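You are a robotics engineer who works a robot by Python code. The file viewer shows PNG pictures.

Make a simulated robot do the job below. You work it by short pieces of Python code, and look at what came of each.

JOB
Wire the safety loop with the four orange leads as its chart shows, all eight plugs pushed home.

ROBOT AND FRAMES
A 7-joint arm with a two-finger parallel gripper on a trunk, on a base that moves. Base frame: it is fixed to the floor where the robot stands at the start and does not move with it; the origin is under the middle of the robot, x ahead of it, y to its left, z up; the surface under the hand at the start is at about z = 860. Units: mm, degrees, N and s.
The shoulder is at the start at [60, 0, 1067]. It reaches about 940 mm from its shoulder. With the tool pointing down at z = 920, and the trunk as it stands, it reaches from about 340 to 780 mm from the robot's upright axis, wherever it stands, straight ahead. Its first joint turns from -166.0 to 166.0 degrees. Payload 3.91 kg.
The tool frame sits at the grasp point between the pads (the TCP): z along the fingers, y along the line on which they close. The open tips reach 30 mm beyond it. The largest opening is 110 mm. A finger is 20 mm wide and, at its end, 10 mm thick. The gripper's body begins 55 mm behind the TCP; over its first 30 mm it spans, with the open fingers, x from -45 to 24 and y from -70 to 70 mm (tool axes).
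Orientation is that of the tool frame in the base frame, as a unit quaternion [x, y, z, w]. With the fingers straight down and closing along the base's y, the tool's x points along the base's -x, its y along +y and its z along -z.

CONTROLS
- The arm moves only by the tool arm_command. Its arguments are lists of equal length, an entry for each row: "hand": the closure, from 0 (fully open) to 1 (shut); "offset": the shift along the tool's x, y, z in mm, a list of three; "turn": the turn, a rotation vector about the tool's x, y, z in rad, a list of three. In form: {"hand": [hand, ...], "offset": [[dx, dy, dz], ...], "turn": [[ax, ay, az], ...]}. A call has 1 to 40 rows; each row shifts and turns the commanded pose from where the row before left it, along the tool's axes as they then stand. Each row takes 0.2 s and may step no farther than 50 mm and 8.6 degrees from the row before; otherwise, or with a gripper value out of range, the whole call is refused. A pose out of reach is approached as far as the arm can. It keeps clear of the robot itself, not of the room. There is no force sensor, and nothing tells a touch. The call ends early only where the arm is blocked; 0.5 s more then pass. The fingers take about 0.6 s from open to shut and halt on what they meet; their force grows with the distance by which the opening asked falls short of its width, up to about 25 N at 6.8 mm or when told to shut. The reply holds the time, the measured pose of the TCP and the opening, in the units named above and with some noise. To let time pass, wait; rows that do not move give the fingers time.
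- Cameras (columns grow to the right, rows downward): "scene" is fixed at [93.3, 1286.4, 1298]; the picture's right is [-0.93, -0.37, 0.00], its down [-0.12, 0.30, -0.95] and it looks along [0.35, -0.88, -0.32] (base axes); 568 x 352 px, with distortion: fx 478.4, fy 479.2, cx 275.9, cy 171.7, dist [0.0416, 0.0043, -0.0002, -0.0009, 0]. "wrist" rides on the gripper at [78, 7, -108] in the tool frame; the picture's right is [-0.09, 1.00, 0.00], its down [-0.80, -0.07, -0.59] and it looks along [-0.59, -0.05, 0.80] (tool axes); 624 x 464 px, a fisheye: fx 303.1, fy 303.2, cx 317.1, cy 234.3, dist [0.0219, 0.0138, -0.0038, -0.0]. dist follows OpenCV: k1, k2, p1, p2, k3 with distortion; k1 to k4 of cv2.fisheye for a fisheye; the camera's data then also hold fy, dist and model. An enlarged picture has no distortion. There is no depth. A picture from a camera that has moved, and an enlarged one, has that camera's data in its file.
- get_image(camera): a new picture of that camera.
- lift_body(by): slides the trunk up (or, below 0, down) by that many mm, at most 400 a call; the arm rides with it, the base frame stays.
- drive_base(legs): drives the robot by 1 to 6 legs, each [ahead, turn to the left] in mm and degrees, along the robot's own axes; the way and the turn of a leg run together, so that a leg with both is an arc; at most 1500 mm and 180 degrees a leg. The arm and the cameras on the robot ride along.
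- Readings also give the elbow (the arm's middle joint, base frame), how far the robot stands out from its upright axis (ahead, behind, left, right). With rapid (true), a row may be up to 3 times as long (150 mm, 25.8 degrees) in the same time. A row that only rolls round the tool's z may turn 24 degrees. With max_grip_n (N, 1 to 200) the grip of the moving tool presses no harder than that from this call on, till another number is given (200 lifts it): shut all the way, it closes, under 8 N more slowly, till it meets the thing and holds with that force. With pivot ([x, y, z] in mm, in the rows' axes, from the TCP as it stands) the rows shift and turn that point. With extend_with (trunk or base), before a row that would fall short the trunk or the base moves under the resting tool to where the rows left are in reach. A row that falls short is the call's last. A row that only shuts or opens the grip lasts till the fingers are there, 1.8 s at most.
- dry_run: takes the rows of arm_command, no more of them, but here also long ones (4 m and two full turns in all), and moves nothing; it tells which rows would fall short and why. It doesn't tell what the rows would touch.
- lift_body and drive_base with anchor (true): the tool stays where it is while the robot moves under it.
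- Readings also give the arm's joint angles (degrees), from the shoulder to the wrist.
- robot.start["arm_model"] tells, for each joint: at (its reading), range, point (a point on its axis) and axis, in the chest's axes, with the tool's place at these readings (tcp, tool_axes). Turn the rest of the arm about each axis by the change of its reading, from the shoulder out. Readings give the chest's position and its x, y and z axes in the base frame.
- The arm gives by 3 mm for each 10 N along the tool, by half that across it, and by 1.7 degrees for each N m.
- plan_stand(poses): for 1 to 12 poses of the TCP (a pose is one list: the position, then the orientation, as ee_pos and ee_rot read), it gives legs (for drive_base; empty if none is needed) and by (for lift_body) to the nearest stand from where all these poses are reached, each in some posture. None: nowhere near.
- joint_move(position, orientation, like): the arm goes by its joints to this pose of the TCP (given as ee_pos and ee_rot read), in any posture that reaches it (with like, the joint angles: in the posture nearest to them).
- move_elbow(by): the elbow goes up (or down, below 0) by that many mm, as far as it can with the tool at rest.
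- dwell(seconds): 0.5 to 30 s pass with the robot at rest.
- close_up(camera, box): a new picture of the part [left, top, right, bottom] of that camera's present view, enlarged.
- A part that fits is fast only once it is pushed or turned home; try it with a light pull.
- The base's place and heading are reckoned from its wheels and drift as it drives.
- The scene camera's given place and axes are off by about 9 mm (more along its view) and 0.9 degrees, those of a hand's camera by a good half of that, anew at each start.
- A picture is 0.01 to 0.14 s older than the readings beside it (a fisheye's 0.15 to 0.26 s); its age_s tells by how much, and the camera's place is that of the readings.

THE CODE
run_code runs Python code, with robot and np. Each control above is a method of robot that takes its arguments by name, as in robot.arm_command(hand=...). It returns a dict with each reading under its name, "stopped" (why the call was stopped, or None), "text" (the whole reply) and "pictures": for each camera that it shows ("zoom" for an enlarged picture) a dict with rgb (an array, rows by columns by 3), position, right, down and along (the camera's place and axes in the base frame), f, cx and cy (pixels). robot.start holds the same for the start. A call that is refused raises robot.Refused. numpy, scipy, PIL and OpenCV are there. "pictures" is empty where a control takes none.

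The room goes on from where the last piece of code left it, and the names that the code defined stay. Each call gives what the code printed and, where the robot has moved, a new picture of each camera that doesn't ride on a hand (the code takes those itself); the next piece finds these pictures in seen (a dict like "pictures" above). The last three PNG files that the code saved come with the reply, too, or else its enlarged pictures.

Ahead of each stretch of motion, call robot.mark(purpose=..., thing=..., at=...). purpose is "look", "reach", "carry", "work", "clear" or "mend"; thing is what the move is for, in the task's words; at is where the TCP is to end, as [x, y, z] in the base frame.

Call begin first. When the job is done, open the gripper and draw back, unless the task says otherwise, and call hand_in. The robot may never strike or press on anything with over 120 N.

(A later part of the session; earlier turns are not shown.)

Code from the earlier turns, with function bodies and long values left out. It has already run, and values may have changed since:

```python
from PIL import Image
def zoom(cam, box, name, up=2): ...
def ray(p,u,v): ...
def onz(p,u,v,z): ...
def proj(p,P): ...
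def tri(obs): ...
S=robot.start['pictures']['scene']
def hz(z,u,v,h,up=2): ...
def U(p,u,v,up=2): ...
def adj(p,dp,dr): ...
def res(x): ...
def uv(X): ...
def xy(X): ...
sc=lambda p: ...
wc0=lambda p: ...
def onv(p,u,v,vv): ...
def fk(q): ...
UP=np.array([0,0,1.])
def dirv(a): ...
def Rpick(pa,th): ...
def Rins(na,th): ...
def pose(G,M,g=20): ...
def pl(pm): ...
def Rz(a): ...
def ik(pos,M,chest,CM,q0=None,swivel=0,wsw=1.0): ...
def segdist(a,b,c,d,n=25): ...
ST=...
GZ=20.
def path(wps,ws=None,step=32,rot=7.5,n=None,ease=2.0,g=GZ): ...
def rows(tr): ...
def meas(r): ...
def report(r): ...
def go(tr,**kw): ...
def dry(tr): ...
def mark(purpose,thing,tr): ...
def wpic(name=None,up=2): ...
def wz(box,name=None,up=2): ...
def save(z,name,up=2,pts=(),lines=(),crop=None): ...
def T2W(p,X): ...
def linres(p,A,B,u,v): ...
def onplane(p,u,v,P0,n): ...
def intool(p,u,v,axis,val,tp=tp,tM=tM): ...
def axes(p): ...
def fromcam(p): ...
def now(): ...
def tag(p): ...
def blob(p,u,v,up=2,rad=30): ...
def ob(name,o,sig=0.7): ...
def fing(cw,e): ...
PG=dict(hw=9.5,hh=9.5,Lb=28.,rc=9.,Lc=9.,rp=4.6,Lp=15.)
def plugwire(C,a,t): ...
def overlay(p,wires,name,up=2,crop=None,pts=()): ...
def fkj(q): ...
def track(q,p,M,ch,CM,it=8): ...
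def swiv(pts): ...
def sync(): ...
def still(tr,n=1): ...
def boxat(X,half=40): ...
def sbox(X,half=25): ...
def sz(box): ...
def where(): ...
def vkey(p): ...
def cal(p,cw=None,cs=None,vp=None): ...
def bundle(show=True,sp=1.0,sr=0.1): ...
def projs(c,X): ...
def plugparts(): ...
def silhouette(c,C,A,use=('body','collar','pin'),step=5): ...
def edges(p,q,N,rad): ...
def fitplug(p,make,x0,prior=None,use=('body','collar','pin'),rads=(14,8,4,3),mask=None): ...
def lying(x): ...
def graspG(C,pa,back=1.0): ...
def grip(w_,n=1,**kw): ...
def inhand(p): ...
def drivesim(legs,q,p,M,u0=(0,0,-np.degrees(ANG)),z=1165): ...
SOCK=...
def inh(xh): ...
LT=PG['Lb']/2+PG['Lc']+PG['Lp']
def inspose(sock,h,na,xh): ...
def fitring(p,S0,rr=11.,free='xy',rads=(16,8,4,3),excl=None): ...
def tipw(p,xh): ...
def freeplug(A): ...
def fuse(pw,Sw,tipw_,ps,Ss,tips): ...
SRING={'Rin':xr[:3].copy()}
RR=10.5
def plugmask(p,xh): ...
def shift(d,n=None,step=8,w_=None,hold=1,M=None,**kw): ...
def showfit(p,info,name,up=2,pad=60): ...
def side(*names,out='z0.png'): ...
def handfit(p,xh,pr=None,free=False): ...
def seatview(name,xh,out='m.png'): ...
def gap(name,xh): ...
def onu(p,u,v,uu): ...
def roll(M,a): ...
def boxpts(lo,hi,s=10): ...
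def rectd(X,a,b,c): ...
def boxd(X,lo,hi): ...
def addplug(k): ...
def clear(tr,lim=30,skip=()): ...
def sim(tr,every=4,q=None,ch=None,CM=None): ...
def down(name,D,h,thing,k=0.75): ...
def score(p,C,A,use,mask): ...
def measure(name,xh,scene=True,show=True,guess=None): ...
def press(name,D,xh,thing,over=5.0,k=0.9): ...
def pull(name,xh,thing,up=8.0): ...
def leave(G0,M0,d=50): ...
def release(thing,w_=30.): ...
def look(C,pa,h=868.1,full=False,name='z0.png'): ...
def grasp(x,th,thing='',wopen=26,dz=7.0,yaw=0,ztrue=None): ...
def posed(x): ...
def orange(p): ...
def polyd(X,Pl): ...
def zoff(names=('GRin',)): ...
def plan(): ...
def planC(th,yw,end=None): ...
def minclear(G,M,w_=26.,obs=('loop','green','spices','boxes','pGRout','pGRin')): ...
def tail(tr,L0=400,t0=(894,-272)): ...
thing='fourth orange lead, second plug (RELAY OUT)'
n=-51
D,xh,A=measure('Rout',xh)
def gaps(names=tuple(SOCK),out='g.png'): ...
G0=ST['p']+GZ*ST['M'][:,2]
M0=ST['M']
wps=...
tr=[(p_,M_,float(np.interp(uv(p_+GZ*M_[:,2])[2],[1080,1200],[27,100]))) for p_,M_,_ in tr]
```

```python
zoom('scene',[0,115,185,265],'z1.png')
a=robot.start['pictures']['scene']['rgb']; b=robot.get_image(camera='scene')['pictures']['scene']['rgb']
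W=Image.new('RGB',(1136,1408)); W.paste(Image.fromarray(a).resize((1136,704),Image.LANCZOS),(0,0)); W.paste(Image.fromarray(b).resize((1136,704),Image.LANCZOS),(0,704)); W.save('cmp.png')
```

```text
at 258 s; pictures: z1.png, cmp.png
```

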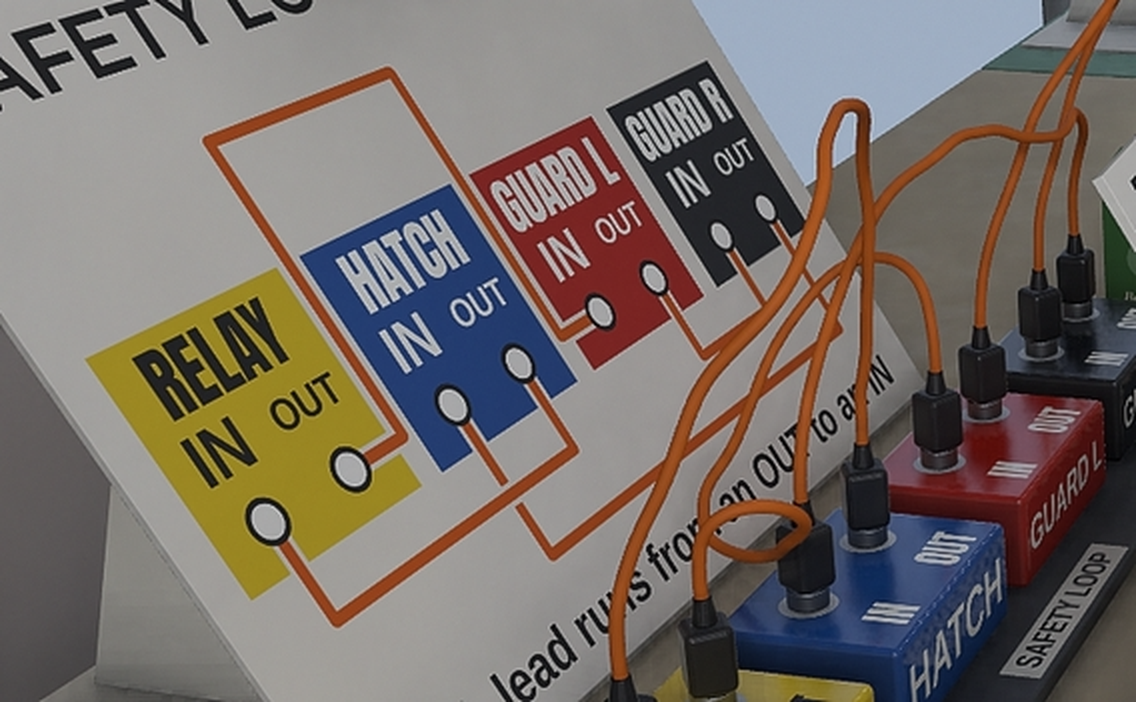

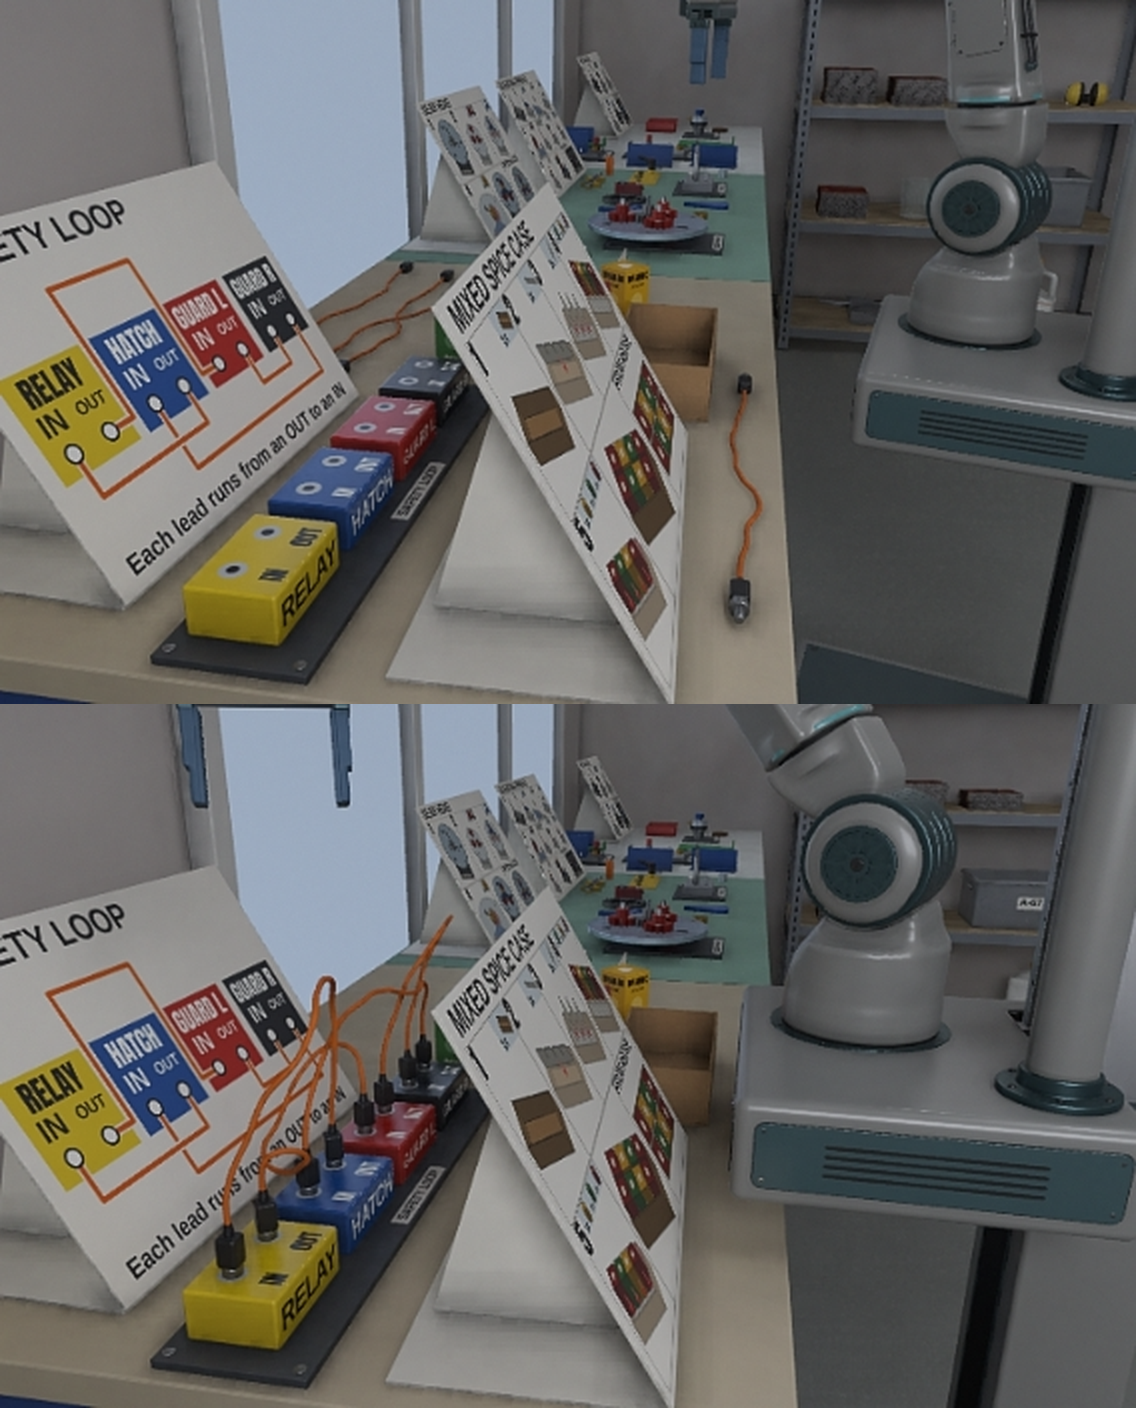

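Request:
hand_in()

```text
Handed in.
```

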